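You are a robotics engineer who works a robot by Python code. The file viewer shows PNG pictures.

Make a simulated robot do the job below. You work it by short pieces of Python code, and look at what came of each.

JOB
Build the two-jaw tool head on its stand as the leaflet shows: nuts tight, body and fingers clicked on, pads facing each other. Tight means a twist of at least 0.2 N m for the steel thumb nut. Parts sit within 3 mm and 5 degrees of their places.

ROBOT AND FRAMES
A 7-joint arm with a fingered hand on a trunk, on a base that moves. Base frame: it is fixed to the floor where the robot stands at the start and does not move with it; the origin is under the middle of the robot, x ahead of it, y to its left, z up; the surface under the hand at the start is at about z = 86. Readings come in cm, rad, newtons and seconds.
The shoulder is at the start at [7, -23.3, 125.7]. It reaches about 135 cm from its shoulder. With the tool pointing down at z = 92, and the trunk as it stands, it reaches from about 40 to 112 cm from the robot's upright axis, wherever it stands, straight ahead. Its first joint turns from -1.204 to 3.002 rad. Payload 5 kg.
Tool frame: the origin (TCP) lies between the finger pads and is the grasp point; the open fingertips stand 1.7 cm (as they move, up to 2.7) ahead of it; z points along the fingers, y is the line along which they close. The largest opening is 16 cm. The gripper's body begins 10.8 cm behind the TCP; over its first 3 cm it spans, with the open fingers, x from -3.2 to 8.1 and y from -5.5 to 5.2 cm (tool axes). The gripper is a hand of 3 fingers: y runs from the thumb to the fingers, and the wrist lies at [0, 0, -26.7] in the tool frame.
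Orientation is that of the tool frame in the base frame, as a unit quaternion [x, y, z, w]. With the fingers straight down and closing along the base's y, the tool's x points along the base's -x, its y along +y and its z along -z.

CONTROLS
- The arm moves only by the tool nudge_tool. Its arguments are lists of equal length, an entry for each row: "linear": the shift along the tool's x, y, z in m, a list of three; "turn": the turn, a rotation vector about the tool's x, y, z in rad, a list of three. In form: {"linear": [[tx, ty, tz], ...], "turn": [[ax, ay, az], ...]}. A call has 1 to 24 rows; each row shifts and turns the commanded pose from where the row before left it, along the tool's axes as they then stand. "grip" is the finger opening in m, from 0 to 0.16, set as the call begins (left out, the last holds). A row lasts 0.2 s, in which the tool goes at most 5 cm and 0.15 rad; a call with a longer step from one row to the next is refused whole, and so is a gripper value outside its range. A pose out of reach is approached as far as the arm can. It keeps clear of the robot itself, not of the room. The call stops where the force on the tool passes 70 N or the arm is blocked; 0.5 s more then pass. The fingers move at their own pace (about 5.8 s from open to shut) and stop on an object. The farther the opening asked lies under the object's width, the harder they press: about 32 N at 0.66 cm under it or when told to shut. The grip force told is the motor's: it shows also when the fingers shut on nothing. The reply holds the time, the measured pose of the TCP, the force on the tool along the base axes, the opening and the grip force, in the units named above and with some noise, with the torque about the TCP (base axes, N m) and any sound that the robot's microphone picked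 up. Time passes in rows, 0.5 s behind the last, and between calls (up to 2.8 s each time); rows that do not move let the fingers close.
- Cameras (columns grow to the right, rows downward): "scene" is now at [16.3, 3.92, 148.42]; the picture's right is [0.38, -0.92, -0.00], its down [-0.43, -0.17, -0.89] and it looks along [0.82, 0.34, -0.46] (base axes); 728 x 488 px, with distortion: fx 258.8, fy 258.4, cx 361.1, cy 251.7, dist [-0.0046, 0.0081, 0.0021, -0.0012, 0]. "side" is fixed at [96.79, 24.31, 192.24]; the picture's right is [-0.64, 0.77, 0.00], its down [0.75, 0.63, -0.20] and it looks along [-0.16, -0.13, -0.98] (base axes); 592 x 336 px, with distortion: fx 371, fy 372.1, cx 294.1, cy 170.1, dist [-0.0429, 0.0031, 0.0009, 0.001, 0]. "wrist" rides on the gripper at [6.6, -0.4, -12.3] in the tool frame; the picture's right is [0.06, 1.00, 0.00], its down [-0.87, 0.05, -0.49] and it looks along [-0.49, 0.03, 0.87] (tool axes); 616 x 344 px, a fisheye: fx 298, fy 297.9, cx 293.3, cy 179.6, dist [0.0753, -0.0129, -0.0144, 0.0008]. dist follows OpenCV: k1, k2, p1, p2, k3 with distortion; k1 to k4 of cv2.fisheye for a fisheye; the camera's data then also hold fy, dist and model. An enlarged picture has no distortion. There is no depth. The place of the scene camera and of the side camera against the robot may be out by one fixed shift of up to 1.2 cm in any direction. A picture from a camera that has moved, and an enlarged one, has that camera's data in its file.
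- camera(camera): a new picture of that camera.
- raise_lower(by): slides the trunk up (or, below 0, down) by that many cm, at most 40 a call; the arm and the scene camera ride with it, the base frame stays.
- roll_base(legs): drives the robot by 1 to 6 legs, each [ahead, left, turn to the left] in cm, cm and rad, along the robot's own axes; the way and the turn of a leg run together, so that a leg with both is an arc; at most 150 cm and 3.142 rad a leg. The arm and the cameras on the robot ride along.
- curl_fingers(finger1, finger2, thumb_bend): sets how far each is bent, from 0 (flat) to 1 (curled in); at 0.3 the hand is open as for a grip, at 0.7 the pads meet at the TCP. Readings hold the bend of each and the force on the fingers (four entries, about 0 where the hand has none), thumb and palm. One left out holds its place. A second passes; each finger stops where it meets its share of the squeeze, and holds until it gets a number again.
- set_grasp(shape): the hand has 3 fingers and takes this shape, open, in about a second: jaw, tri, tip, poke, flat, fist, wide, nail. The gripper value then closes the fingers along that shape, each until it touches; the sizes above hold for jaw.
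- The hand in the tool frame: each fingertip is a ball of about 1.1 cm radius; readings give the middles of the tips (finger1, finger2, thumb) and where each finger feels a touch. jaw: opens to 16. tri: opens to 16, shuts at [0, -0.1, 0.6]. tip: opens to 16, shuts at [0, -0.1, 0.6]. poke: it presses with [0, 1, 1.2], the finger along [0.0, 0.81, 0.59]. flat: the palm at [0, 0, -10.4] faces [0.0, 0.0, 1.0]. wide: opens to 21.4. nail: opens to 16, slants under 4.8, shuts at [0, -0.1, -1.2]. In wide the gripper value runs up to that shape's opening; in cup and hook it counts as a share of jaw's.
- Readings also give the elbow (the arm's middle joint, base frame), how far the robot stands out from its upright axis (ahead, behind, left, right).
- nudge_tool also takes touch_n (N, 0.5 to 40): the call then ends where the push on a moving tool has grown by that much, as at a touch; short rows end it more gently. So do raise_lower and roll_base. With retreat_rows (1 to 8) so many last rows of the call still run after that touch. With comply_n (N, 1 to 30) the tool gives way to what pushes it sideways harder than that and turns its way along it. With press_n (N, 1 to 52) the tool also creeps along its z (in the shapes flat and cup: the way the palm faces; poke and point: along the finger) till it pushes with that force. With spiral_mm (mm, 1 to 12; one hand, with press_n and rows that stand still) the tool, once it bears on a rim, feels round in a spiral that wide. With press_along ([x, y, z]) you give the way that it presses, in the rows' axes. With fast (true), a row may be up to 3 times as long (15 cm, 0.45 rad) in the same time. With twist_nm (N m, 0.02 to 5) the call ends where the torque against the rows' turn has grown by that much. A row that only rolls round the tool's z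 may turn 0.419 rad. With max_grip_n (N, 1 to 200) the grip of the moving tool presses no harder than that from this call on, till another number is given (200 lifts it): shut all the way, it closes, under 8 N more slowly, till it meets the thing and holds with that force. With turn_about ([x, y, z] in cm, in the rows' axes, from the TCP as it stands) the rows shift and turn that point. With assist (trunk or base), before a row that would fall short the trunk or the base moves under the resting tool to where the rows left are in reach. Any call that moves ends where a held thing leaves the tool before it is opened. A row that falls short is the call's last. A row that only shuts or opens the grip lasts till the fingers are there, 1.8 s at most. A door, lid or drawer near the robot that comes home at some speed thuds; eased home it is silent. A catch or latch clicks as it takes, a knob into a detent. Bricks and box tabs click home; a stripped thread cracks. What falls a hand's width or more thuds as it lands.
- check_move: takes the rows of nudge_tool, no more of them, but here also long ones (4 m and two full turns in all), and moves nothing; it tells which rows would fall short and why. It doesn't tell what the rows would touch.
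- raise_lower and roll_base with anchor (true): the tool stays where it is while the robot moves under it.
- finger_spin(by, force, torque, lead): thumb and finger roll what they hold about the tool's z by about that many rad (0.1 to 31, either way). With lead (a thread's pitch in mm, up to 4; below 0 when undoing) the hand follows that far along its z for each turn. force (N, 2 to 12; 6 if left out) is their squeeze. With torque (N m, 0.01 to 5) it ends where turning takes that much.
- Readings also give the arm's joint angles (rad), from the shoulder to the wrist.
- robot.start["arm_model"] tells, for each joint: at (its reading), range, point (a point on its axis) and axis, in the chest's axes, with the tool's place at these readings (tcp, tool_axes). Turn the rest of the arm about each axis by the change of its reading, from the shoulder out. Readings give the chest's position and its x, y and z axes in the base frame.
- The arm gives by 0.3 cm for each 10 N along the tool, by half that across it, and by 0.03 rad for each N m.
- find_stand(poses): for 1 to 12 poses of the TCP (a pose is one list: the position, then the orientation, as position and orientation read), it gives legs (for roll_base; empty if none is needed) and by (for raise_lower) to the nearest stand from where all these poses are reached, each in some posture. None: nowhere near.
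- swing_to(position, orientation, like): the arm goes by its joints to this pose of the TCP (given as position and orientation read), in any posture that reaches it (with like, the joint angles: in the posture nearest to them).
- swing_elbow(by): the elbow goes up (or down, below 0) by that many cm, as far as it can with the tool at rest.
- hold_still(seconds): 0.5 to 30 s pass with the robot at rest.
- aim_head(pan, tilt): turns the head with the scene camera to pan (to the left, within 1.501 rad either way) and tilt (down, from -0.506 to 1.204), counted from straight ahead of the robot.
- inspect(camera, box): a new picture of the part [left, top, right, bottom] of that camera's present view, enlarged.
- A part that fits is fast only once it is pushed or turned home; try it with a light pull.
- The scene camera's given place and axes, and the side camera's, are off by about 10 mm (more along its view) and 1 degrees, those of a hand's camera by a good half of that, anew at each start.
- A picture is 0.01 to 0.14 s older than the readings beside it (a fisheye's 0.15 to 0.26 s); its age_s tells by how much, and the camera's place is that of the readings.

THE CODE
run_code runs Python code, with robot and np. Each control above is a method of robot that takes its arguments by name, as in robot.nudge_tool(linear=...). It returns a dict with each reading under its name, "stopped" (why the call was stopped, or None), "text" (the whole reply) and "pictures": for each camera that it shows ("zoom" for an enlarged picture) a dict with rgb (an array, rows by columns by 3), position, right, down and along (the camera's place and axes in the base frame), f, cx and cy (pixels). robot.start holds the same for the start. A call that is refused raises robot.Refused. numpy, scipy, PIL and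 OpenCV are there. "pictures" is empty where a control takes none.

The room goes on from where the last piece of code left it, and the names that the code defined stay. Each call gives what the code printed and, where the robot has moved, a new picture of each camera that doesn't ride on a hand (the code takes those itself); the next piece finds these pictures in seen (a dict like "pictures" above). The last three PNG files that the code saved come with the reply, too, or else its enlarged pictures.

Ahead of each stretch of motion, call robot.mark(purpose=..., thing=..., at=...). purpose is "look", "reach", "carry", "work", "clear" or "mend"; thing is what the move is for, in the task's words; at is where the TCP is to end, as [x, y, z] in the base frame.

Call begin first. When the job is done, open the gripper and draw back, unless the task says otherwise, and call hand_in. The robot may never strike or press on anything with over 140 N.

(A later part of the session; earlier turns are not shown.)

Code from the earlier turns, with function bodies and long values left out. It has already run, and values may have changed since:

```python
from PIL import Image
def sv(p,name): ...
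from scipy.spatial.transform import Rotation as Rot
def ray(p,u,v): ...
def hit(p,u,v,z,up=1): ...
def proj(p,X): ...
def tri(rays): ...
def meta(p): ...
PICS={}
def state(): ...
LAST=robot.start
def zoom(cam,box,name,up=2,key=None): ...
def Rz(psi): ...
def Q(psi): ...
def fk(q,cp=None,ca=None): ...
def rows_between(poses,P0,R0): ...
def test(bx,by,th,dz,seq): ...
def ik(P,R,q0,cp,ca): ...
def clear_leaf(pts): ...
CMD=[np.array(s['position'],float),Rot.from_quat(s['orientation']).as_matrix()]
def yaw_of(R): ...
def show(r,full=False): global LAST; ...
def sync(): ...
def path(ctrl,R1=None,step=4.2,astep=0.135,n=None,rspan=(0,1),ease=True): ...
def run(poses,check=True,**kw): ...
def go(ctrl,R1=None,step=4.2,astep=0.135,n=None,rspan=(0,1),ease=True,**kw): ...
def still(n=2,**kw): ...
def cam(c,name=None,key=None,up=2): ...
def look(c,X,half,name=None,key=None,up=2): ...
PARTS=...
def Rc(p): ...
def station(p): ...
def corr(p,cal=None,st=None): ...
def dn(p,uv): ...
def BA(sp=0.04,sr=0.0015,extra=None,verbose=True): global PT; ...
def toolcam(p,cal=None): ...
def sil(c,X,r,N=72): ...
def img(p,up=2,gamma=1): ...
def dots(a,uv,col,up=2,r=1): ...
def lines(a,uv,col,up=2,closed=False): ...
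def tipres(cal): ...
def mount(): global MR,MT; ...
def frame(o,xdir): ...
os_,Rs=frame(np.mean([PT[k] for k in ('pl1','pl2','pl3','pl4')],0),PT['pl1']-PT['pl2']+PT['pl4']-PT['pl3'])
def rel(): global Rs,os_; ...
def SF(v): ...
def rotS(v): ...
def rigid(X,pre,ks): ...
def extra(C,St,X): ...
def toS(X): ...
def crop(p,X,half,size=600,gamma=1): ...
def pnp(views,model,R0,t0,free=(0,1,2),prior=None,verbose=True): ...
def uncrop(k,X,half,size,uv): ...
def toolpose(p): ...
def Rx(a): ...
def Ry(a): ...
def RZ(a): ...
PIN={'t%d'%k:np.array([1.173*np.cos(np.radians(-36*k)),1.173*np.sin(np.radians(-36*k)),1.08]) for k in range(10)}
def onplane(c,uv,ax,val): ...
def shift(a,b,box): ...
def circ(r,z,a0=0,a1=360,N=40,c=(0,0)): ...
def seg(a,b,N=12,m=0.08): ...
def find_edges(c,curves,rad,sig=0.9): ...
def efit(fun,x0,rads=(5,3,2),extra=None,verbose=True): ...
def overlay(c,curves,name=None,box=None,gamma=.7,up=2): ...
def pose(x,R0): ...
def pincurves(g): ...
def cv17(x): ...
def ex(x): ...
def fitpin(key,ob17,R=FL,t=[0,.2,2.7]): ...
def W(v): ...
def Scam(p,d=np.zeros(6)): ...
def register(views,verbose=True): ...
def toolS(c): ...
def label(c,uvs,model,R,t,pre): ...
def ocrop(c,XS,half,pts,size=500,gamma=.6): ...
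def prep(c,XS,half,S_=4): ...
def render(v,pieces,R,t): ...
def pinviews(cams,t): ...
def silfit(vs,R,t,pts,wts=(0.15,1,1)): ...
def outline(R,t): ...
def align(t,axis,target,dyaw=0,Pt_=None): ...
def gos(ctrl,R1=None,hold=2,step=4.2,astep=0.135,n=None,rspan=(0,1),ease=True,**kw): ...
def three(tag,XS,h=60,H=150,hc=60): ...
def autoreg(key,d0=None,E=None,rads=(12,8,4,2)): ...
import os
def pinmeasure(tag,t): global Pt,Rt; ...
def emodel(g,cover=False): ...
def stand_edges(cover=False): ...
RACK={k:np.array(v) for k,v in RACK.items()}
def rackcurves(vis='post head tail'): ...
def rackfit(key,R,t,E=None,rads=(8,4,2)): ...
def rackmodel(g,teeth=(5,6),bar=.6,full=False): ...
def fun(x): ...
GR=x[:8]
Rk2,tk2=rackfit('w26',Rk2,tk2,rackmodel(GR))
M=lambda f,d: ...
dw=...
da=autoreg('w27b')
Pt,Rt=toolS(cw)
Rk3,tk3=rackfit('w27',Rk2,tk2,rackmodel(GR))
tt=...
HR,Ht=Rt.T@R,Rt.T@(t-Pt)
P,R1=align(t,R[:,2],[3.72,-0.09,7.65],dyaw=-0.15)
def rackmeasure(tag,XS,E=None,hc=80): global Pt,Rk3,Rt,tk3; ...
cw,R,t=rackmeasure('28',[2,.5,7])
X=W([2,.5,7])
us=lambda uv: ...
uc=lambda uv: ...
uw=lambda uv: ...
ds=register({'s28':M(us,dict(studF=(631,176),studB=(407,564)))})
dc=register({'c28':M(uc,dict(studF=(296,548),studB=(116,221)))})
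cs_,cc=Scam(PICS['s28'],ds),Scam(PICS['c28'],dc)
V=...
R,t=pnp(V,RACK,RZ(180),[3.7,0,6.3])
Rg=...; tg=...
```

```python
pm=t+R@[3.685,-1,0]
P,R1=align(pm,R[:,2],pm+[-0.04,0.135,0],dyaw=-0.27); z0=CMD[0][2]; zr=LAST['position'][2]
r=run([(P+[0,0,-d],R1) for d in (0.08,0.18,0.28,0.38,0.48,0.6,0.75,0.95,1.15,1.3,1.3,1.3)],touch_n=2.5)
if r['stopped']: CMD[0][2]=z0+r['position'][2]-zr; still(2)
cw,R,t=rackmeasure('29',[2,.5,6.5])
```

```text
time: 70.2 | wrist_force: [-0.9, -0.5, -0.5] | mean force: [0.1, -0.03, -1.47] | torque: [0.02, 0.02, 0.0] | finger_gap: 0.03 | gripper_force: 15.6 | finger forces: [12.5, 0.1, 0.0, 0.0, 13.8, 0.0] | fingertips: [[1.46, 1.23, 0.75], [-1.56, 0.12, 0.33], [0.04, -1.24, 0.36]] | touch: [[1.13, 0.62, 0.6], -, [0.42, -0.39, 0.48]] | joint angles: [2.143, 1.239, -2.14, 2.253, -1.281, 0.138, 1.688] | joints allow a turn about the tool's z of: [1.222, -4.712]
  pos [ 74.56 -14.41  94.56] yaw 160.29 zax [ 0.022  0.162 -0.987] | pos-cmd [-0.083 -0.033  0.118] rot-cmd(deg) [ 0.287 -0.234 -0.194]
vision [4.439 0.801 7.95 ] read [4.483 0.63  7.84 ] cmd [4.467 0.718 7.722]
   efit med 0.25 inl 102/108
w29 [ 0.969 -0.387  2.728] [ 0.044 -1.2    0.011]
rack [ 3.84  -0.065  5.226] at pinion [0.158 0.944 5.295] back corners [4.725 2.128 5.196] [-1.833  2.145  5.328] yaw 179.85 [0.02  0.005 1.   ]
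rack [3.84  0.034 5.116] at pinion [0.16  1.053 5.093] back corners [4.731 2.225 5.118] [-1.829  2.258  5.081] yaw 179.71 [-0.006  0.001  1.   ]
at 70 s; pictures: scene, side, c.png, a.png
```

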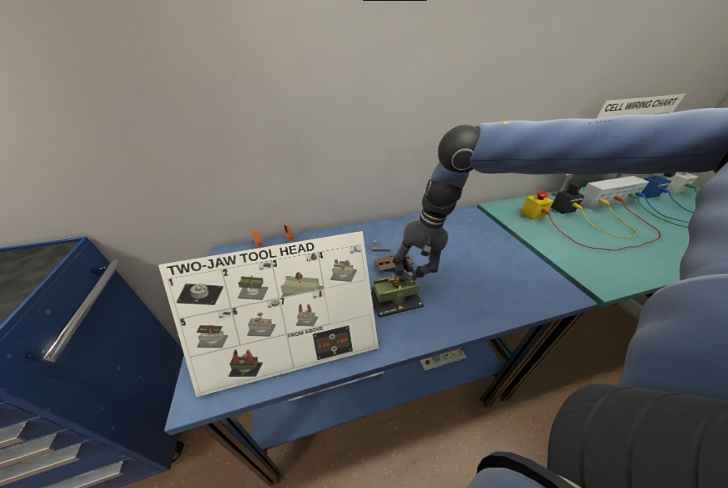

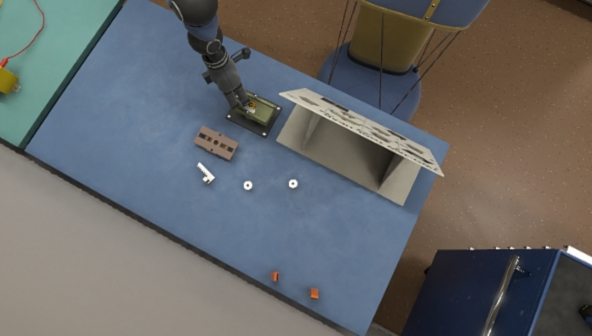

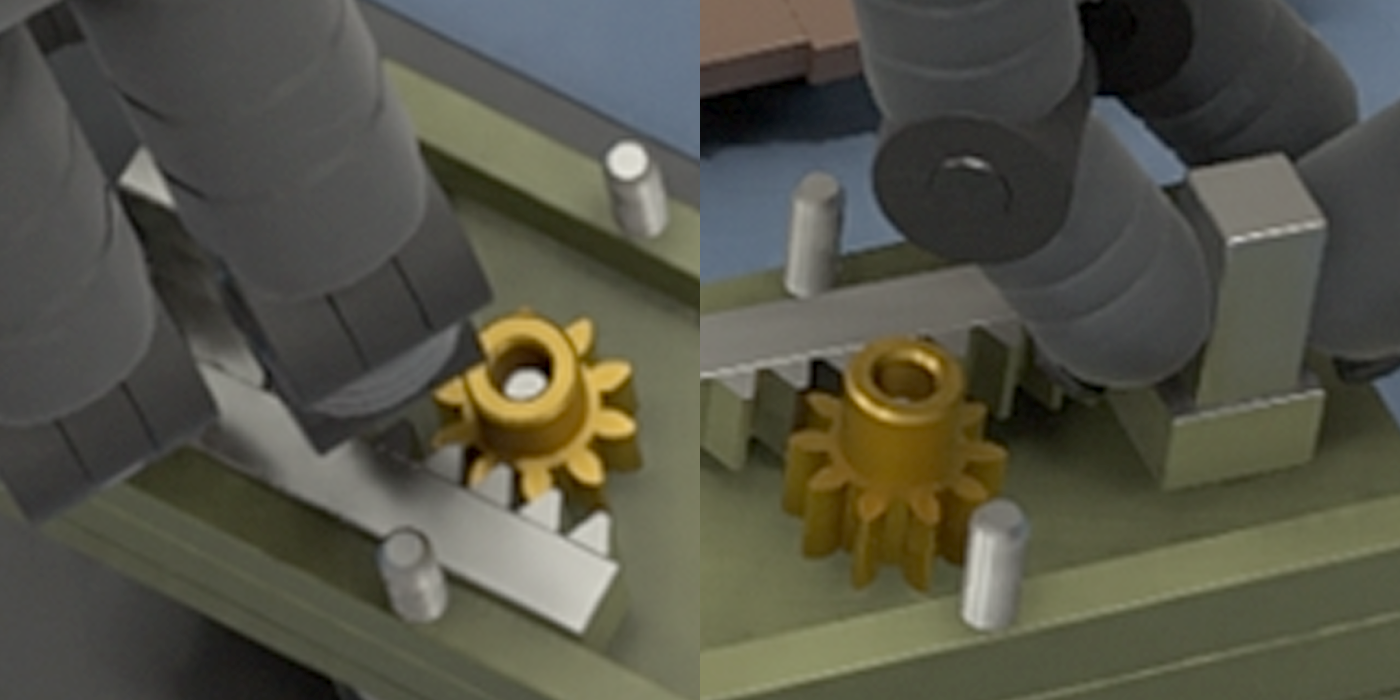

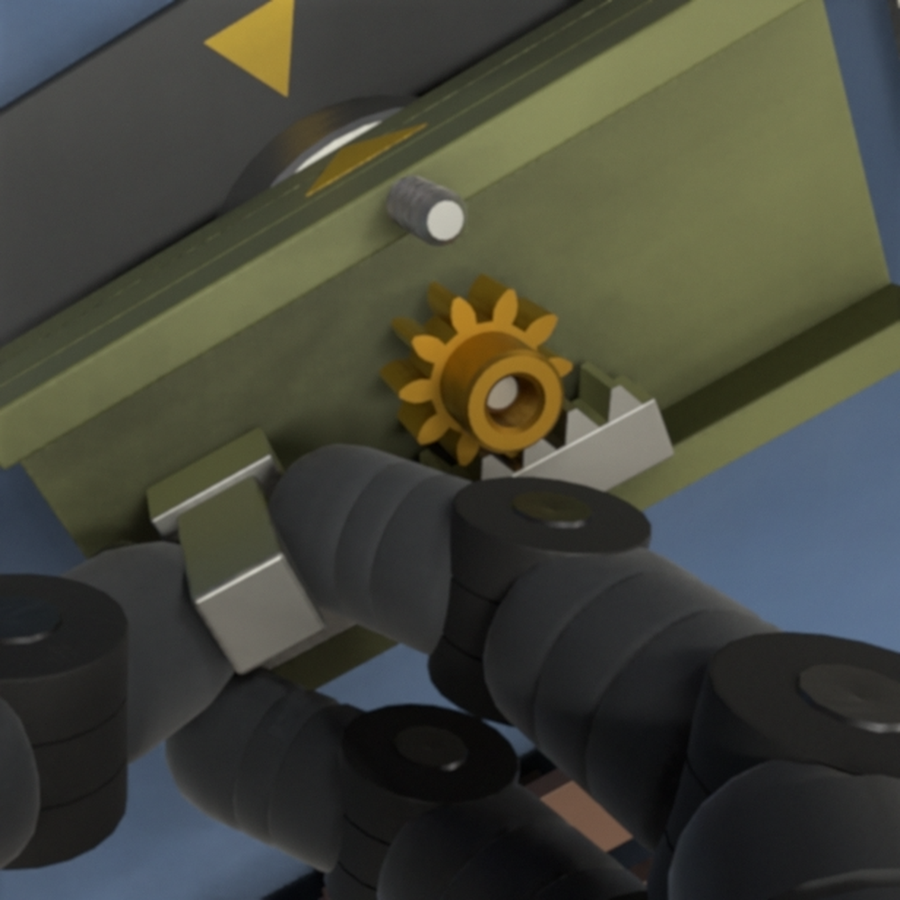

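```python
P=CMD[0]+SF([-0.11,0,0]); z0=CMD[0][2]; zr=LAST['position'][2]
r=run([(P+[0,0,-d],CMD[1]) for d in (0.1,0.22,0.32,0.4,0.4)],touch_n=2.5)
if r['stopped']: CMD[0][2]=z0+r['position'][2]-zr
cw,R,t=rackmeasure('30',[2,.5,6.5]); os.remove('a.png')
look('side',PARTS['rackB'],49,None,'s30rackB')
Image.fromarray(np.hstack([crop(PICS[k],[96.3,-8.3,87.5],h,600) for k,h in (('s30rackB',100),('w1rackB',250))])).save('b.png')
```

```text
time: 71.4 | wrist_force: [-0.2, -1.0, 0.1] | torque: [-0.04, -0.01, 0.0] | finger_gap: 0.06 | gripper_force: 15.4 | finger forces: [14.1, 0.1, 0.0, 0.0, 15.3, 0.1] | fingertips: [[1.56, 1.19, 0.63], [-1.56, 0.12, 0.33], [-0.04, -1.2, 0.44]] | touch: [[1.14, 0.62, 0.67], -, [0.4, -0.39, 0.5]] | joint angles: [2.14, 1.237, -2.14, 2.253, -1.279, 0.134, 1.689] | joints allow a turn about the tool's z of: [1.222, -4.712] | stopped in row 3: the force on the tool changed by as much as was asked; the commanded pose now lies on the row's line, as far along as the tool got
  pos [ 74.66 -14.18  94.48] yaw 160.29 zax [ 0.022  0.162 -0.987] | pos-cmd [0.039 0.089 0.438] rot-cmd(deg) [ 0.287 -0.234 -0.194]
vision [4.333 0.836 7.792] read [4.278 0.775 7.76 ] cmd [4.357 0.718 7.642]
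   efit med 0.25 inl 103/108
w30 [ 0.963 -0.369  2.711] [-0.726 -0.672  0.283]
rack [ 3.724 -0.019  5.088] at pinion [0.038 0.97  5.212] back corners [4.598 2.178 5.073] [-1.959  2.16   5.284] yaw 180.16 [ 0.032 -0.006  0.999]
rack [3.734 0.066 4.958] at pinion [0.054 1.083 4.936] back corners [4.624 2.257 4.957] [-1.936  2.287  4.922] yaw 179.73 [-0.005  0.002  1.   ]
at 71 s; pictures: scene, side, c.png, b.png
```

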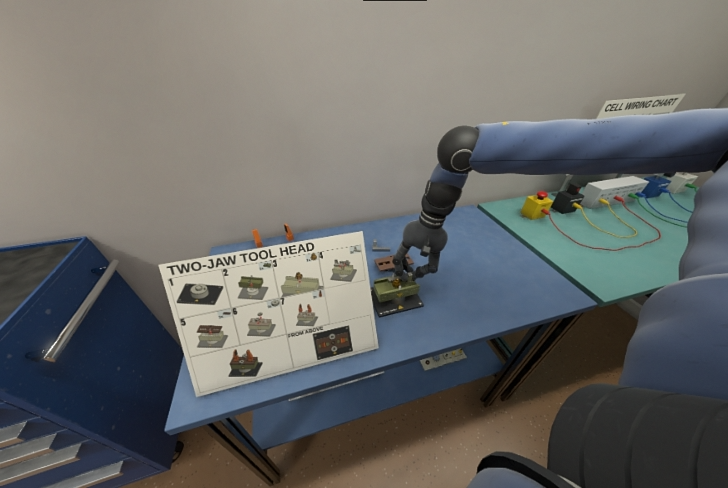

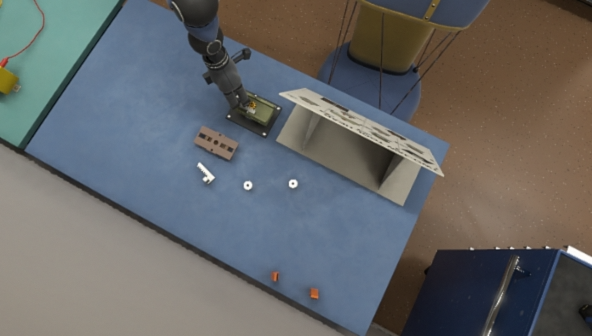

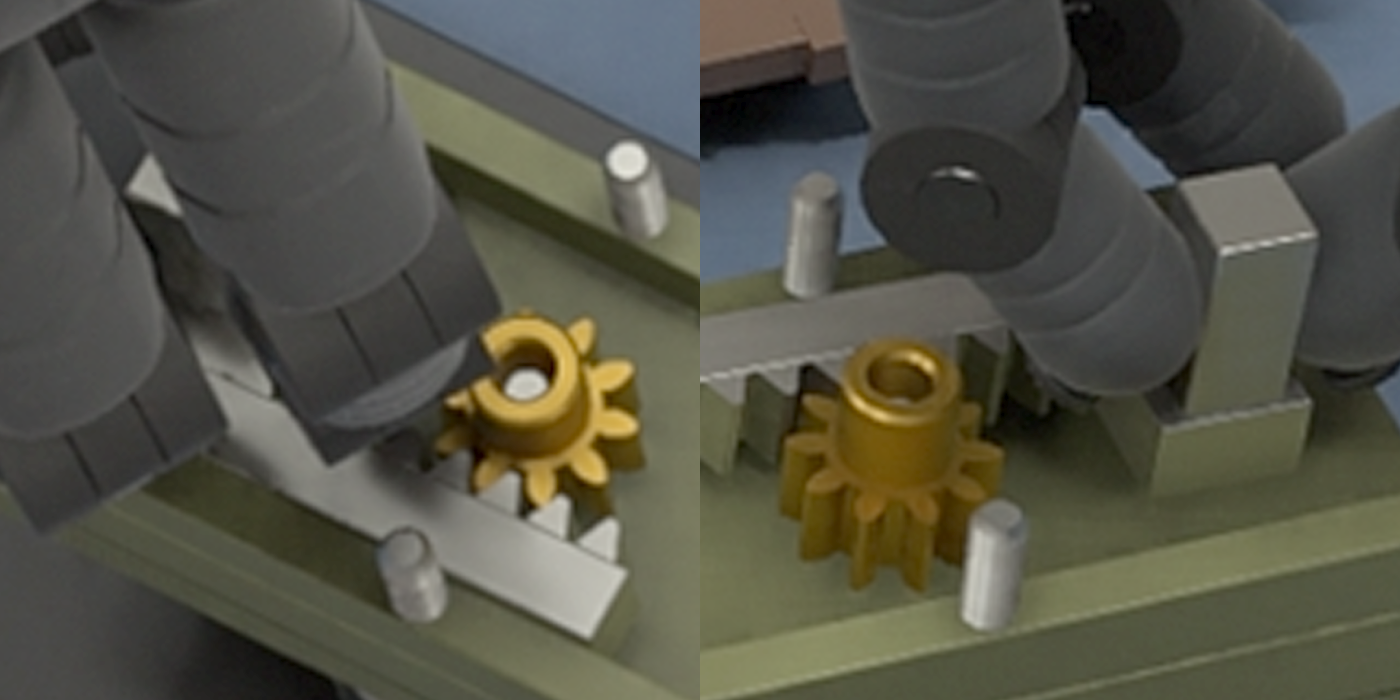

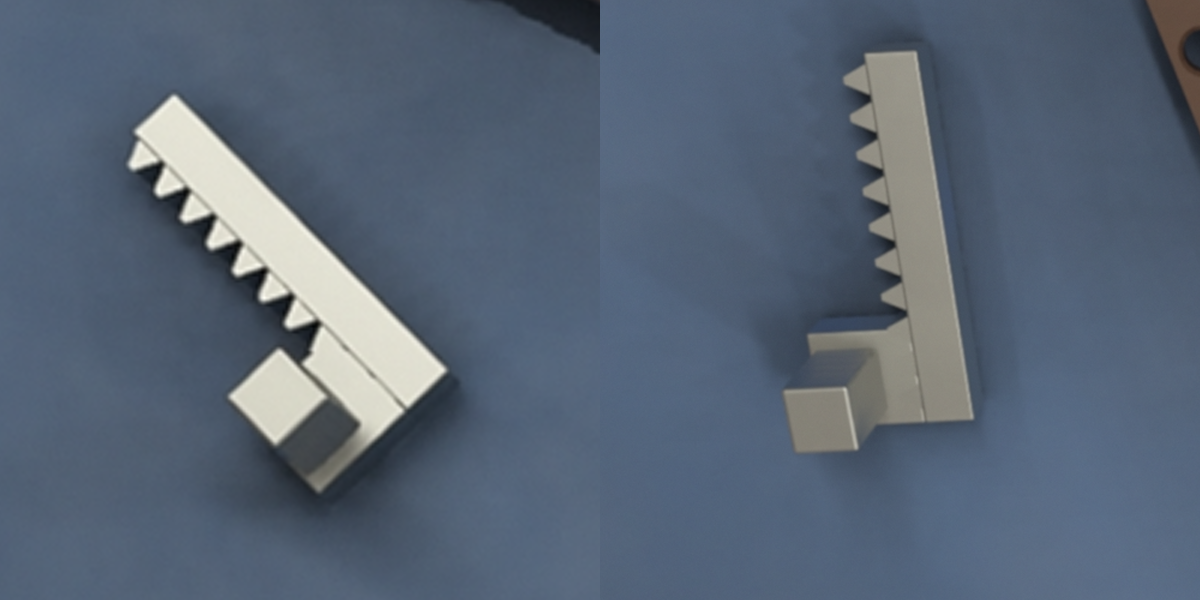

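```python
X=[96.3,-8.3,87.5]
RB,tB=pnp([(corr(PICS['s30rackB']),M(lambda u:uncrop('s30rackB',X,100,600,u),dict(ra1=(447,370),ra2=(175,94),ra3=(135,132),rp1=(328,397),rp2=(279,348),rp3=(228,397),rp4=(277,446),ra4=(320,493)))),
(corr(PICS['w1rackB']),M(lambda u:uncrop('w1rackB',X,250,600,u),dict(ra1=(373,419),ra2=(316,51),ra3=(265,54),rp1=(256,450),rp2=(245,388),rp3=(183,390),rp4=(195,452))))],RACK,RZ(263),[98,-7,86],free=(2,))
robot.mark(purpose='clear',thing='first rack',at=(CMD[0]+[0,0,4.5]).tolist())
r=run([(CMD[0]+[0,0,d],CMD[1]) for d in (0,0,0,0)],grip=0.014)
print(r['finger_gap'])
if r['finger_gap']>1.1 and max(r['finger forces'])<0.6:
    r=run([(CMD[0]+[0,0,d],CMD[1]) for d in (0.6,1.8,3.3,4.5,4.5,4.5)])
look('side',W([0,0,6]),49,None,'s31');look('scene',W([0,0,6]),60,None,'c31');look('wrist',W([1.5,0,6]),90,'a.png','w31');look('wrist',W([0,0,5]),150,None,'w31b');
```

```text
rms 0.61 sd [0.006 0.005 0.018 0.001] t [97.715 -6.87  85.994] rot [0.    0.    1.824]
time: 73.2 | wrist_force: [0.1, -0.5, 0.4] | mean force: [-0.26, 0.07, -0.07] | torque: [-0.02, -0.01, 0.0] | finger_gap: 1.35 | gripper_force: 0.1 | finger forces: [0.0, 0.1, 0.0, 0.1, 0.0, 0.0] | fingertips: [[1.48, 1.81, 0.82], [-1.48, 1.72, 0.68], [0.0, -1.88, 0.44]] | joint angles: [2.138, 1.236, -2.138, 2.253, -1.278, 0.134, 1.691] | joints allow a turn about the tool's z of: [1.222, -4.712]
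  pos [ 74.54 -14.16  94.49] yaw 160.29 zax [ 0.02   0.16  -0.987] | pos-cmd [-0.081  0.109  0.128] rot-cmd(deg) [ 0.194 -0.102 -0.184]
1.35
time: 74.4 | wrist_force: [0.0, -1.0, 0.1] | mean force: [0.01, 0.08, 0.07] | torque: [0.03, 0.01, 0.0] | finger_gap: 1.35 | gripper_force: 0.0 | finger forces: [0.0, 0.1, 0.1, 0.0, 0.0, 0.0] | fingertips: [[1.48, 1.81, 0.82], [-1.48, 1.72, 0.68], [0.0, -1.88, 0.44]] | joint angles: [2.187, 1.237, -2.084, 2.255, -1.346, 0.208, 1.703] | joints allow a turn about the tool's z of: [1.222, -4.712]
  pos [ 74.55 -14.21  98.95] yaw 160.30 zax [ 0.02   0.162 -0.987] | pos-cmd [-0.071  0.059  0.088] rot-cmd(deg) [ 0.306 -0.121 -0.185]
at 74 s; pictures: scene, side, a.png
```

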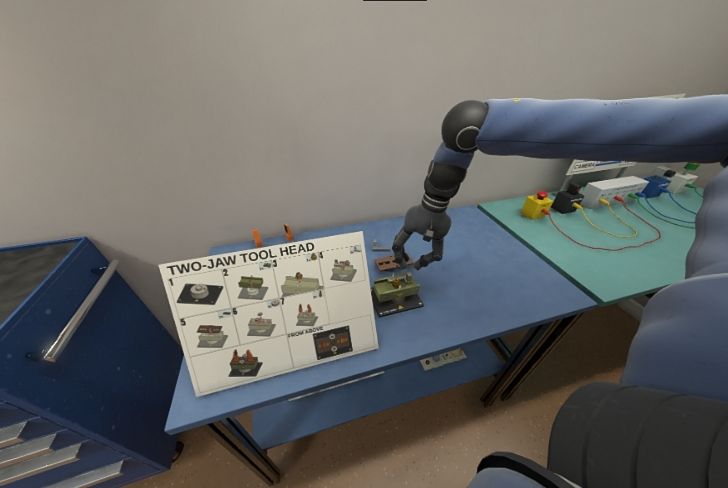

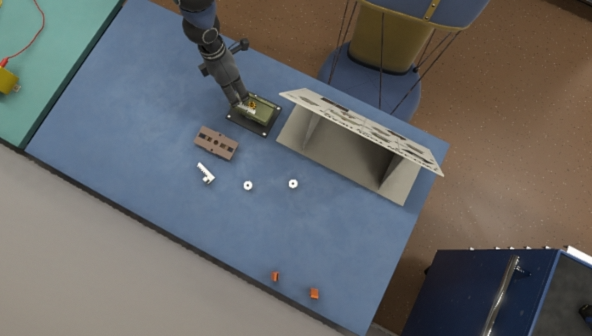

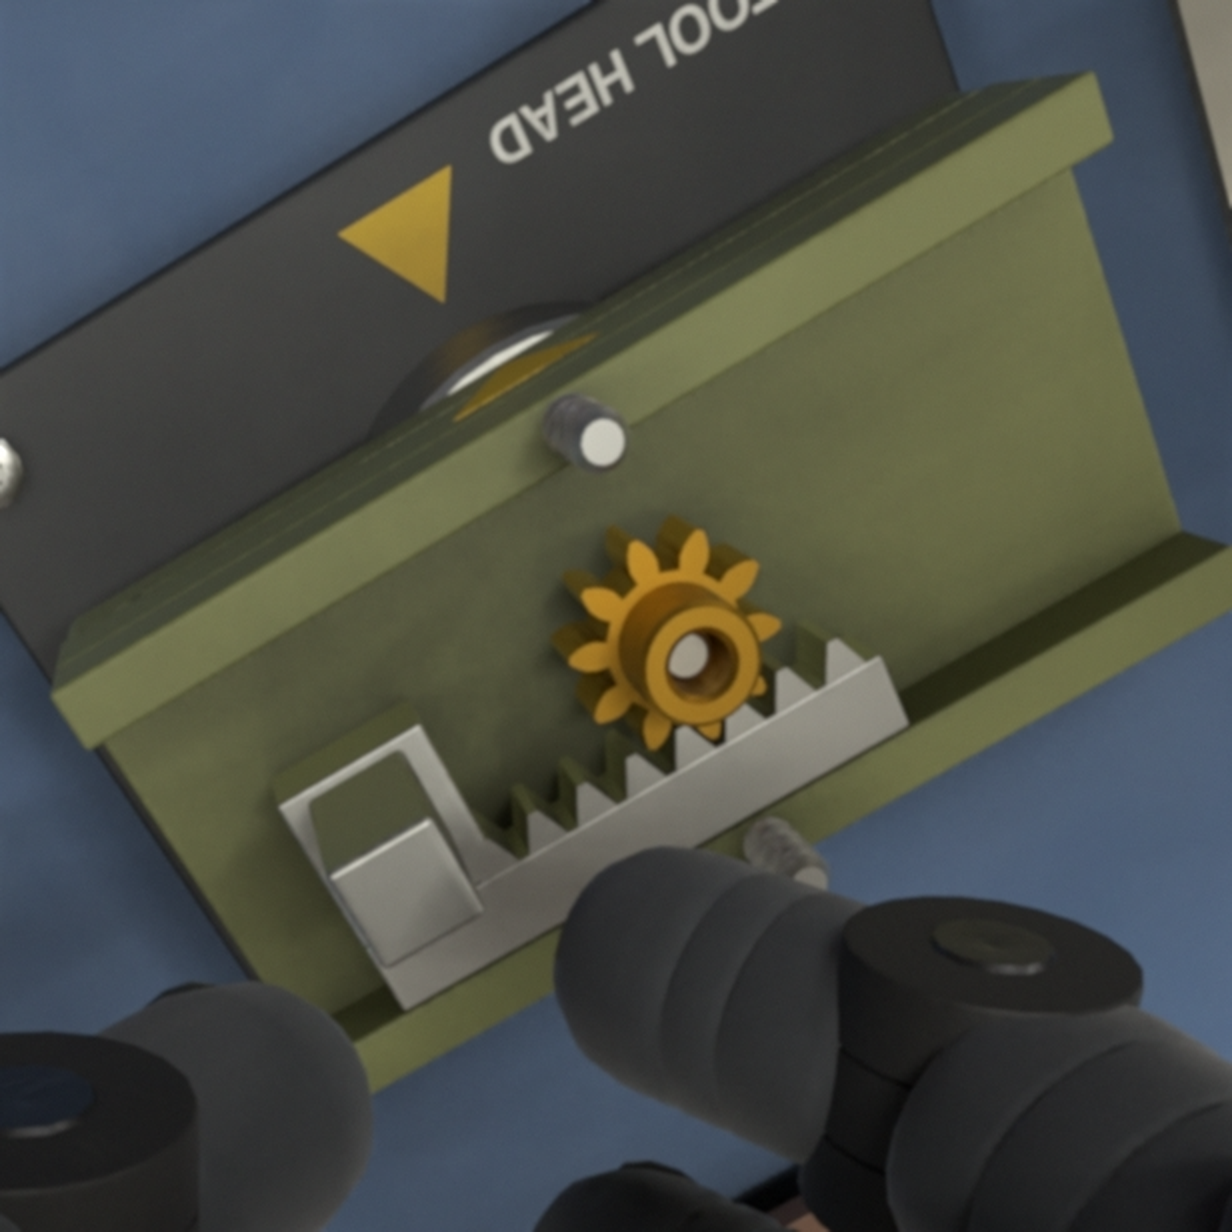

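```python
cw=Scam(PICS['w31'],autoreg('w31b')); print(hit(cw,602,441,7.51,2))
pnp([(cw,dict(ra1=(406,1010),ra2=(909,722),ra3=(880,655),ra4=(278,807),ra5=(418,725),rp1=(388,967),rp2=(485,910),rp3=(428,817),rp4=(331,875),k0=(533,812),k3=(682,727),k6=(833,640)))],RACK,RZ(180),[3.7,0,4.8])
Rg,tg=pnp([(cw,dict(t1=(634,540),t2=(701,530),t3=(757,562),t4=(781,624),t7=(654,750),t8=(596,721),t9=(568,659),t0=(582,594),hub=(702,663)))],PIN,RZ(303),[0,0,4.8],free=(2,),prior=lambda R,t:(t[2]-4.82)/.01); print(tg+Rg@PIN['t1']/1.173)
RA=Rz(yaw_of(RB)+242)@Rot.from_rotvec(np.radians(-5)*np.array([.87,-.5,0])).as_matrix(); PA=tB+[0,0,2.75]-RA@np.array([0.78,0,0.53]); print(RA[:,2])
robot.mark(purpose='reach',thing='second rack',at=PA.tolist())
r=gos([[88,-11,99.5],[PA[0],PA[1],96],PA+[0,0,2.8]],RA,hold=3,rspan=(0.1,0.9),grip=0.024)
look('wrist',tB+RB@[2,-.8,1.5],85,'a.png','w32');
```

```text
[ 0.015 -2.547  7.51 ]
   rms 0.71 sd [0.007 0.017 0.039 0.003 0.003 0.002] t [3.696 0.038 4.902] rot [-0.199  0.13   0.069]
   rms 0.58 sd [0.005 0.005 0.01  0.004] t [-0.023  0.015  4.823] rot [0.    0.    0.567]
[-0.066 -0.984  5.743]
[ 0.005  0.087 -0.996]
time: 76.9 | wrist_force: [-0.8, -0.5, -0.1] | mean force: [0.15, -0.2, -0.21] | torque: [0.0, 0.01, -0.01] | finger_gap: 2.37 | gripper_force: 0.0 | finger forces: [0.1, 0.0, 0.1, 0.0, 0.1, 0.0] | fingertips: [[1.52, 2.3, 0.72], [-1.54, 2.22, 0.74], [0.03, -2.4, 0.47]] | joint angles: [1.955, 0.853, -2.129, 1.614, -1.216, 0.271, 1.67] | joints allow a turn about the tool's z of: [1.396, -4.712]
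  pos [98.45 -7.06 92.04] yaw 146.96 zax [ 0.003  0.087 -0.996] | pos-cmd [0.085 0.282 0.002] rot-cmd(deg) [-0.037  0.12   0.046]
at 77 s; pictures: scene, side, a.png
```

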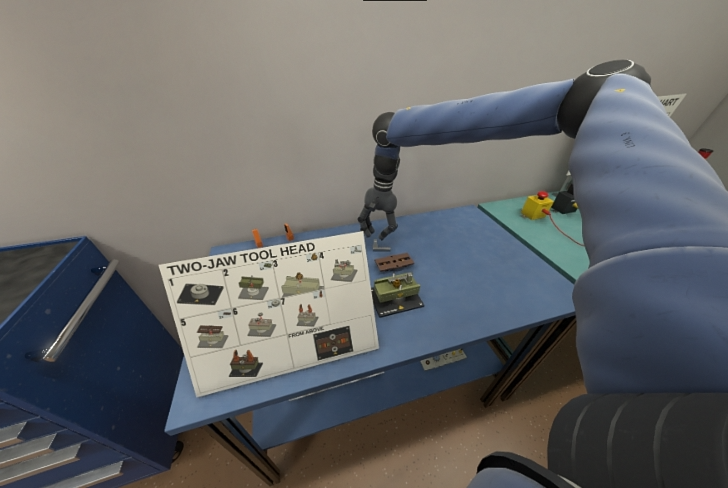

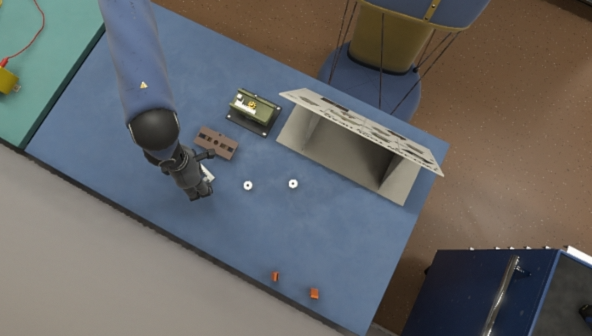

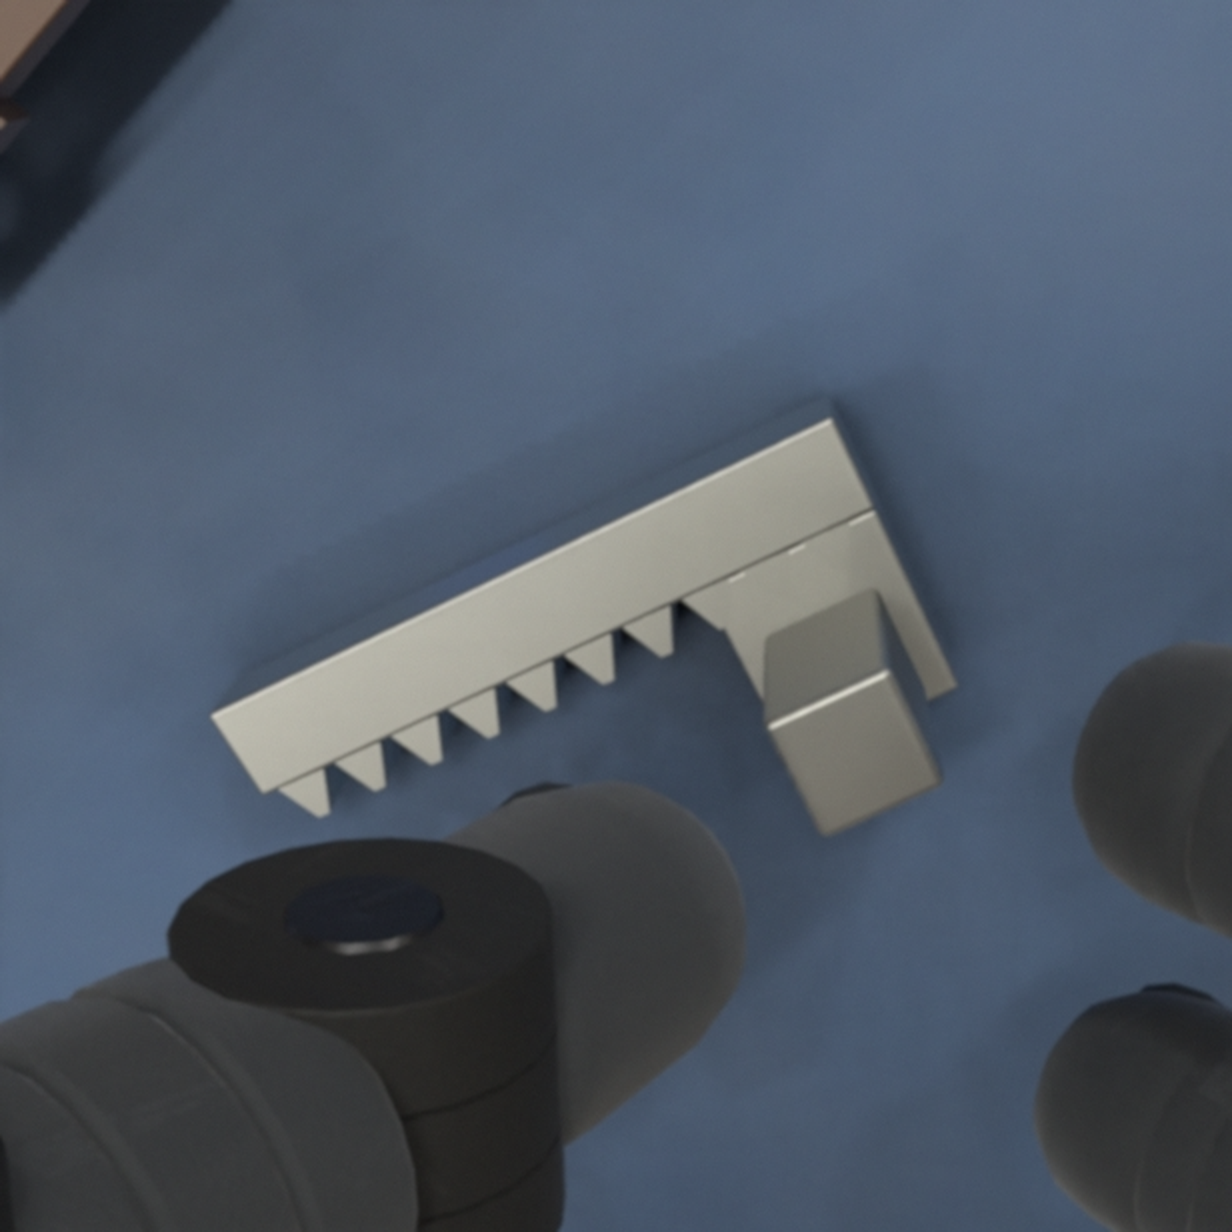

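```python
ob=dict(ra1=(833,417),ra2=(210,717),ra3=(262,795),ra4=(958,686),rp1=(890,668),rp2=(766,726),rp3=(825,838),rp4=(944,782),k0=(666,656),k3=(493,736),k6=(324,816))
R,t=pnp([(corr(PICS['w32']),ob)],RACK,RB,tB)
P,Rt=toolpose(PICS['w32']); g=Rt.T@(t+R@[0,-0.05,2.7]-P); print('grip point in tool',g,yaw_of(Rt)-yaw_of(R))
dP=CMD[1]@(g-[0.78,0,0.55]); print(dP)
assert np.linalg.norm(dP[:2])<0.5 and abs(t[2]-86)<0.3
Rk,tk=Rt.T@R,Rt.T@(t-P-dP)
r=go([CMD[0]+dP*[1,1,.4],CMD[0]+dP],n=4)
r=still(6,grip=0.0,max_grip_n=16)
robot.mark(purpose='carry',thing='second rack',at=W([-3.3,0.7,8.1]).tolist())
r=run([(CMD[0]+[0,0,d],CMD[1]) for d in (0.25,0.6,1.0,1.3,1.3)])
look('wrist',tB+RB@[2,-.8,2.8],100,'a.png','w33');
```

```text
rms 0.67 sd [0.011 0.012 0.036 0.004 0.003 0.002] t [97.8   -7.011 86.045] rot [ 1.1   -0.332  0.015]
grip point in tool [ 0.735 -0.587  3.392] -117.8301972668823
[-0.269 -0.266 -2.877]
time: 78.0 | wrist_force: [0.1, -0.2, -0.3] | torque: [-0.02, 0.03, 0.01] | finger_gap: 2.37 | gripper_force: 0.1 | finger forces: [0.0, 0.0, 0.0, 0.0, 0.0, 0.0] | fingertips: [[1.52, 2.3, 0.72], [-1.54, 2.22, 0.74], [0.03, -2.4, 0.47]] | joint angles: [1.927, 0.857, -2.147, 1.621, -1.176, 0.248, 1.677] | joints allow a turn about the tool's z of: [1.396, -4.712]
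  pos [98.19 -7.43 89.3 ] yaw 146.96 zax [ 0.003  0.087 -0.996] | pos-cmd [0.094 0.177 0.139] rot-cmd(deg) [-0.037  0.12   0.046]
time: 80.2 | wrist_force: [-0.3, 0.3, -0.4] | mean force: [-0.16, -0.14, -0.01] | torque: [0.01, -0.02, 0.0] | finger_gap: 0.24 | gripper_force: 15.8 | finger forces: [10.9, 0.1, 0.0, 0.0, 12.0, 0.0] | fingertips: [[1.47, 1.32, 0.69], [-1.52, 0.17, 0.21], [-0.13, -1.2, 0.36]] | touch: [[1.04, 0.59, 0.63], -, [0.41, -0.42, 0.53]] | joint angles: [1.927, 0.857, -2.147, 1.621, -1.176, 0.246, 1.677] | joints allow a turn about the tool's z of: [1.396, -4.712]
  pos [98.2  -7.46 89.28] yaw 147.07 zax [ 0.006  0.09  -0.996] | pos-cmd [0.104 0.147 0.119] rot-cmd(deg) [ 0.151 -0.06   0.149]
time: 81.4 | wrist_force: [-0.6, 0.1, -0.8] | torque: [0.02, -0.04, 0.0] | finger_gap: 0.24 | gripper_force: 16.0 | finger forces: [10.9, 0.1, 0.1, 0.0, 11.9, 0.0] | fingertips: [[1.47, 1.32, 0.69], [-1.52, 0.17, 0.21], [-0.13, -1.2, 0.36]] | touch: [[1.07, 0.6, 0.58], -, [0.35, -0.36, 0.44]] | joint angles: [1.943, 0.862, -2.138, 1.625, -1.196, 0.255, 1.676] | joints allow a turn about the tool's z of: [1.396, -4.712]
  pos [98.1  -7.56 90.64] yaw 147.07 zax [ 0.006  0.09  -0.996] | pos-cmd [0.004 0.047 0.179] rot-cmd(deg) [ 0.151 -0.06   0.149]
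at 81 s; pictures: scene, side, a.png
```

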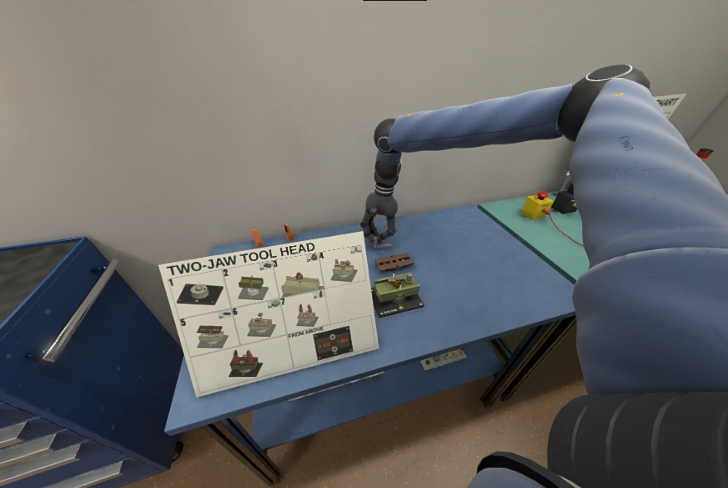

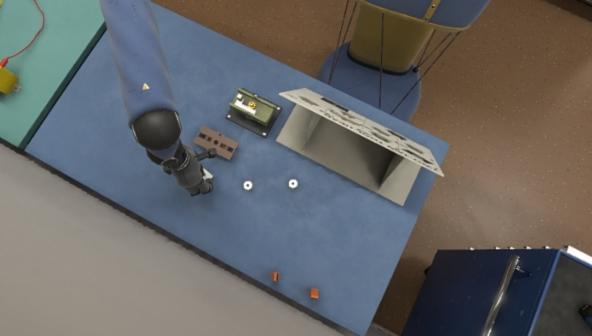

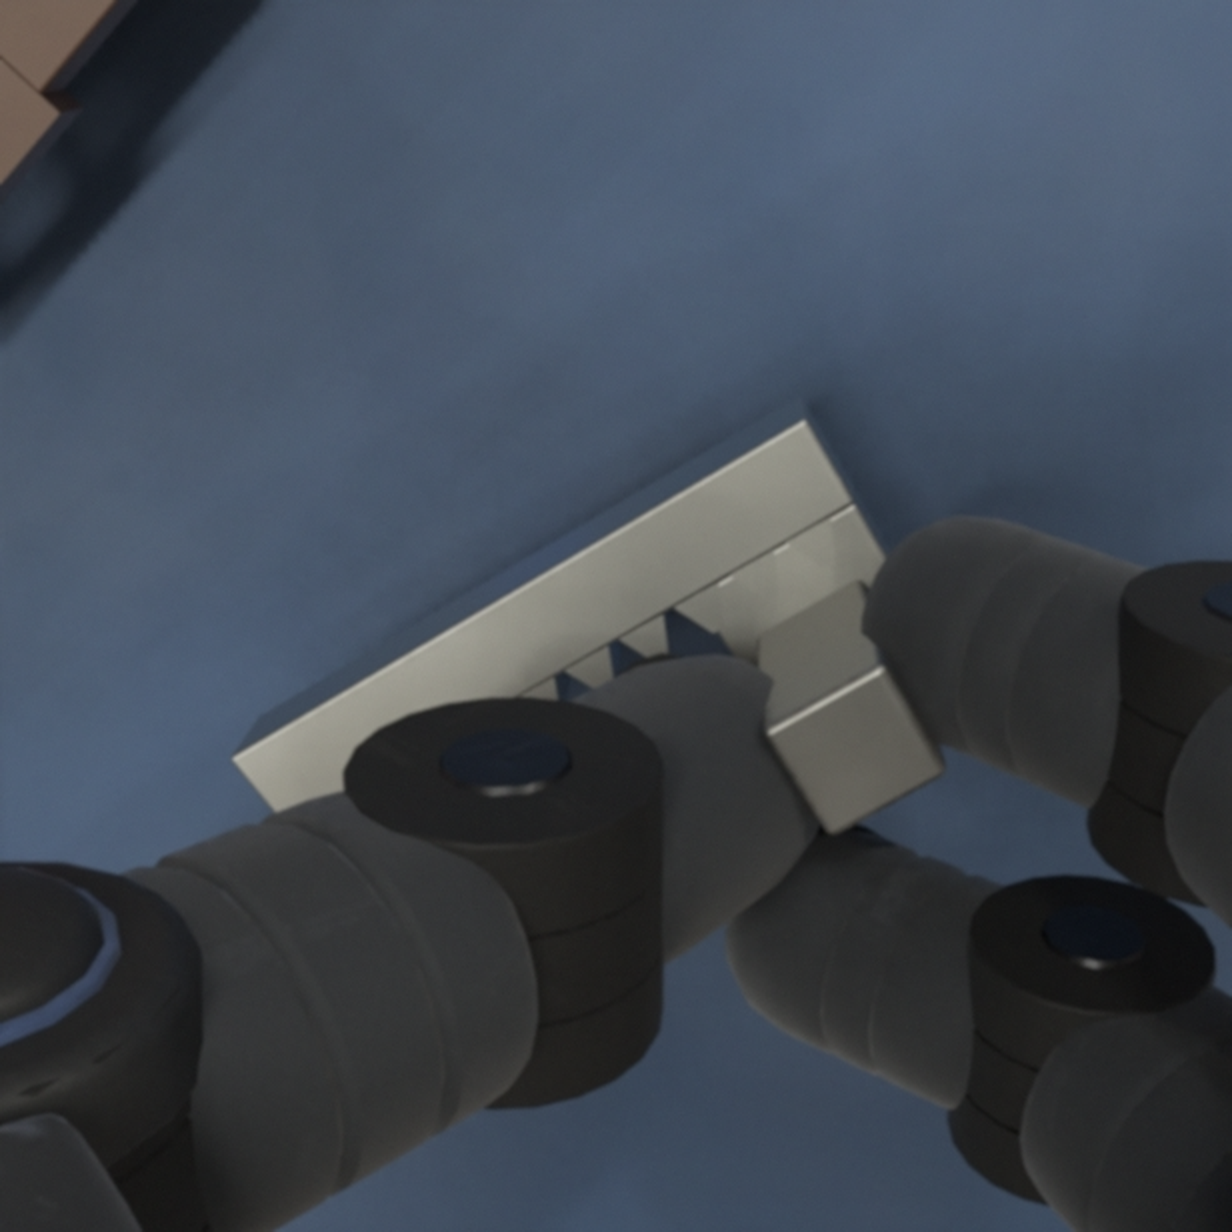

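```python
Rk2,tk2=pnp([(toolcam(PICS['w33']),dict(ra1=(806,419),ra2=(232,760),rp1=(884,665),rp2=(765,734),rp3=(832,835),rp4=(947,769)))],RACK,Rk,tk)
R1=Rs@Rk2.T; P=W([-3.72,0.05,7.9])-R1@tk2; print(P,yaw_of(R1),R1[:,2])
# simple hand model against the leaflet's board
def hand_balls(gap=0.3):
    k=5.3+gap*0.1; B=[([sx*1.5,k,-5.2],1.85) for sx in (1,-1)]+[([sx*1.5,4.3,-9.5],1.8) for sx in (1,-1)]+[([0,-k-.6,-5.2],1.95),([0,-4.5,-9.5],1.9)]
    B+=[([sx*1,y,-13],3.0) for sx in (1,-1) for y in (-2.7,0,2.7)]+[([7,0,-12.8],2.4),([-4.5,0,-11.5],2.2),([0,0,-19],3.6),([0,0,-23],4.2),([0,0,-27],5)]
    return B
E0,E1=np.array([-9.9,-14.3,-.7]),toS([71.458,-0.284,112.593]); BOARD=np.concatenate([np.linspace(E0,E1,60)-[x,0,0] for x in np.arange(0,43,1.)])
def leafclear(ps,gap=0.3): return min(np.min(np.linalg.norm(BOARD-toS(P_+R_@np.array(c_)),axis=1))-r_ for P_,R_ in ps for c_,r_ in hand_balls(gap))
ps=path([CMD[0]+[-1,0,7.5],P+SF([1.5,9,1.3]),P+SF([0,0,1.3]),P],R1,step=3.5,rspan=(0.1,0.7))
print('clear',leafclear(ps),leafclear([(P-[0,0,3],R1)],1.5))
assert leafclear(ps)>0.8
r=run(ps+[ps[-1]]*3)
three('34',[-2,-0.5,9],h=100,hc=110)
```

```text
rms 0.80 sd [0.023 0.015 0.047 0.006 0.004 0.003] t [ 0.429 -0.019  3.169] rot [ 2.343 -0.699  5.329]
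[72.945 -6.949 97.72 ] 158.70382977068468 [-0.077  0.097 -0.992]
clear 2.7832337502463695 2.553894735992285
time: 84.3 | wrist_force: [0.5, -0.5, -2.0] | mean force: [0.04, 0.23, -1.11] | torque: [0.02, 0.0, -0.01] | finger_gap: 0.23 | gripper_force: 16.3 | finger forces: [10.9, 0.0, 0.0, 0.0, 12.2, 0.0] | fingertips: [[1.47, 1.32, 0.69], [-1.52, 0.13, 0.28], [-0.13, -1.2, 0.36]] | touch: [[1.08, 0.61, 0.58], -, [0.39, -0.39, 0.51]] | joint angles: [2.108, 1.037, -2.056, 2.224, -1.307, 0.283, 1.89] | joints allow a turn about the tool's z of: [1.047, -4.887]
  pos [72.72 -6.77 97.94] yaw 158.48 zax [-0.081  0.099 -0.992] | pos-cmd [-0.225  0.179  0.22 ] rot-cmd(deg) [ 0.099  0.229 -0.224]
at 84 s; pictures: scene, side, a.png, b.png, c.png
```

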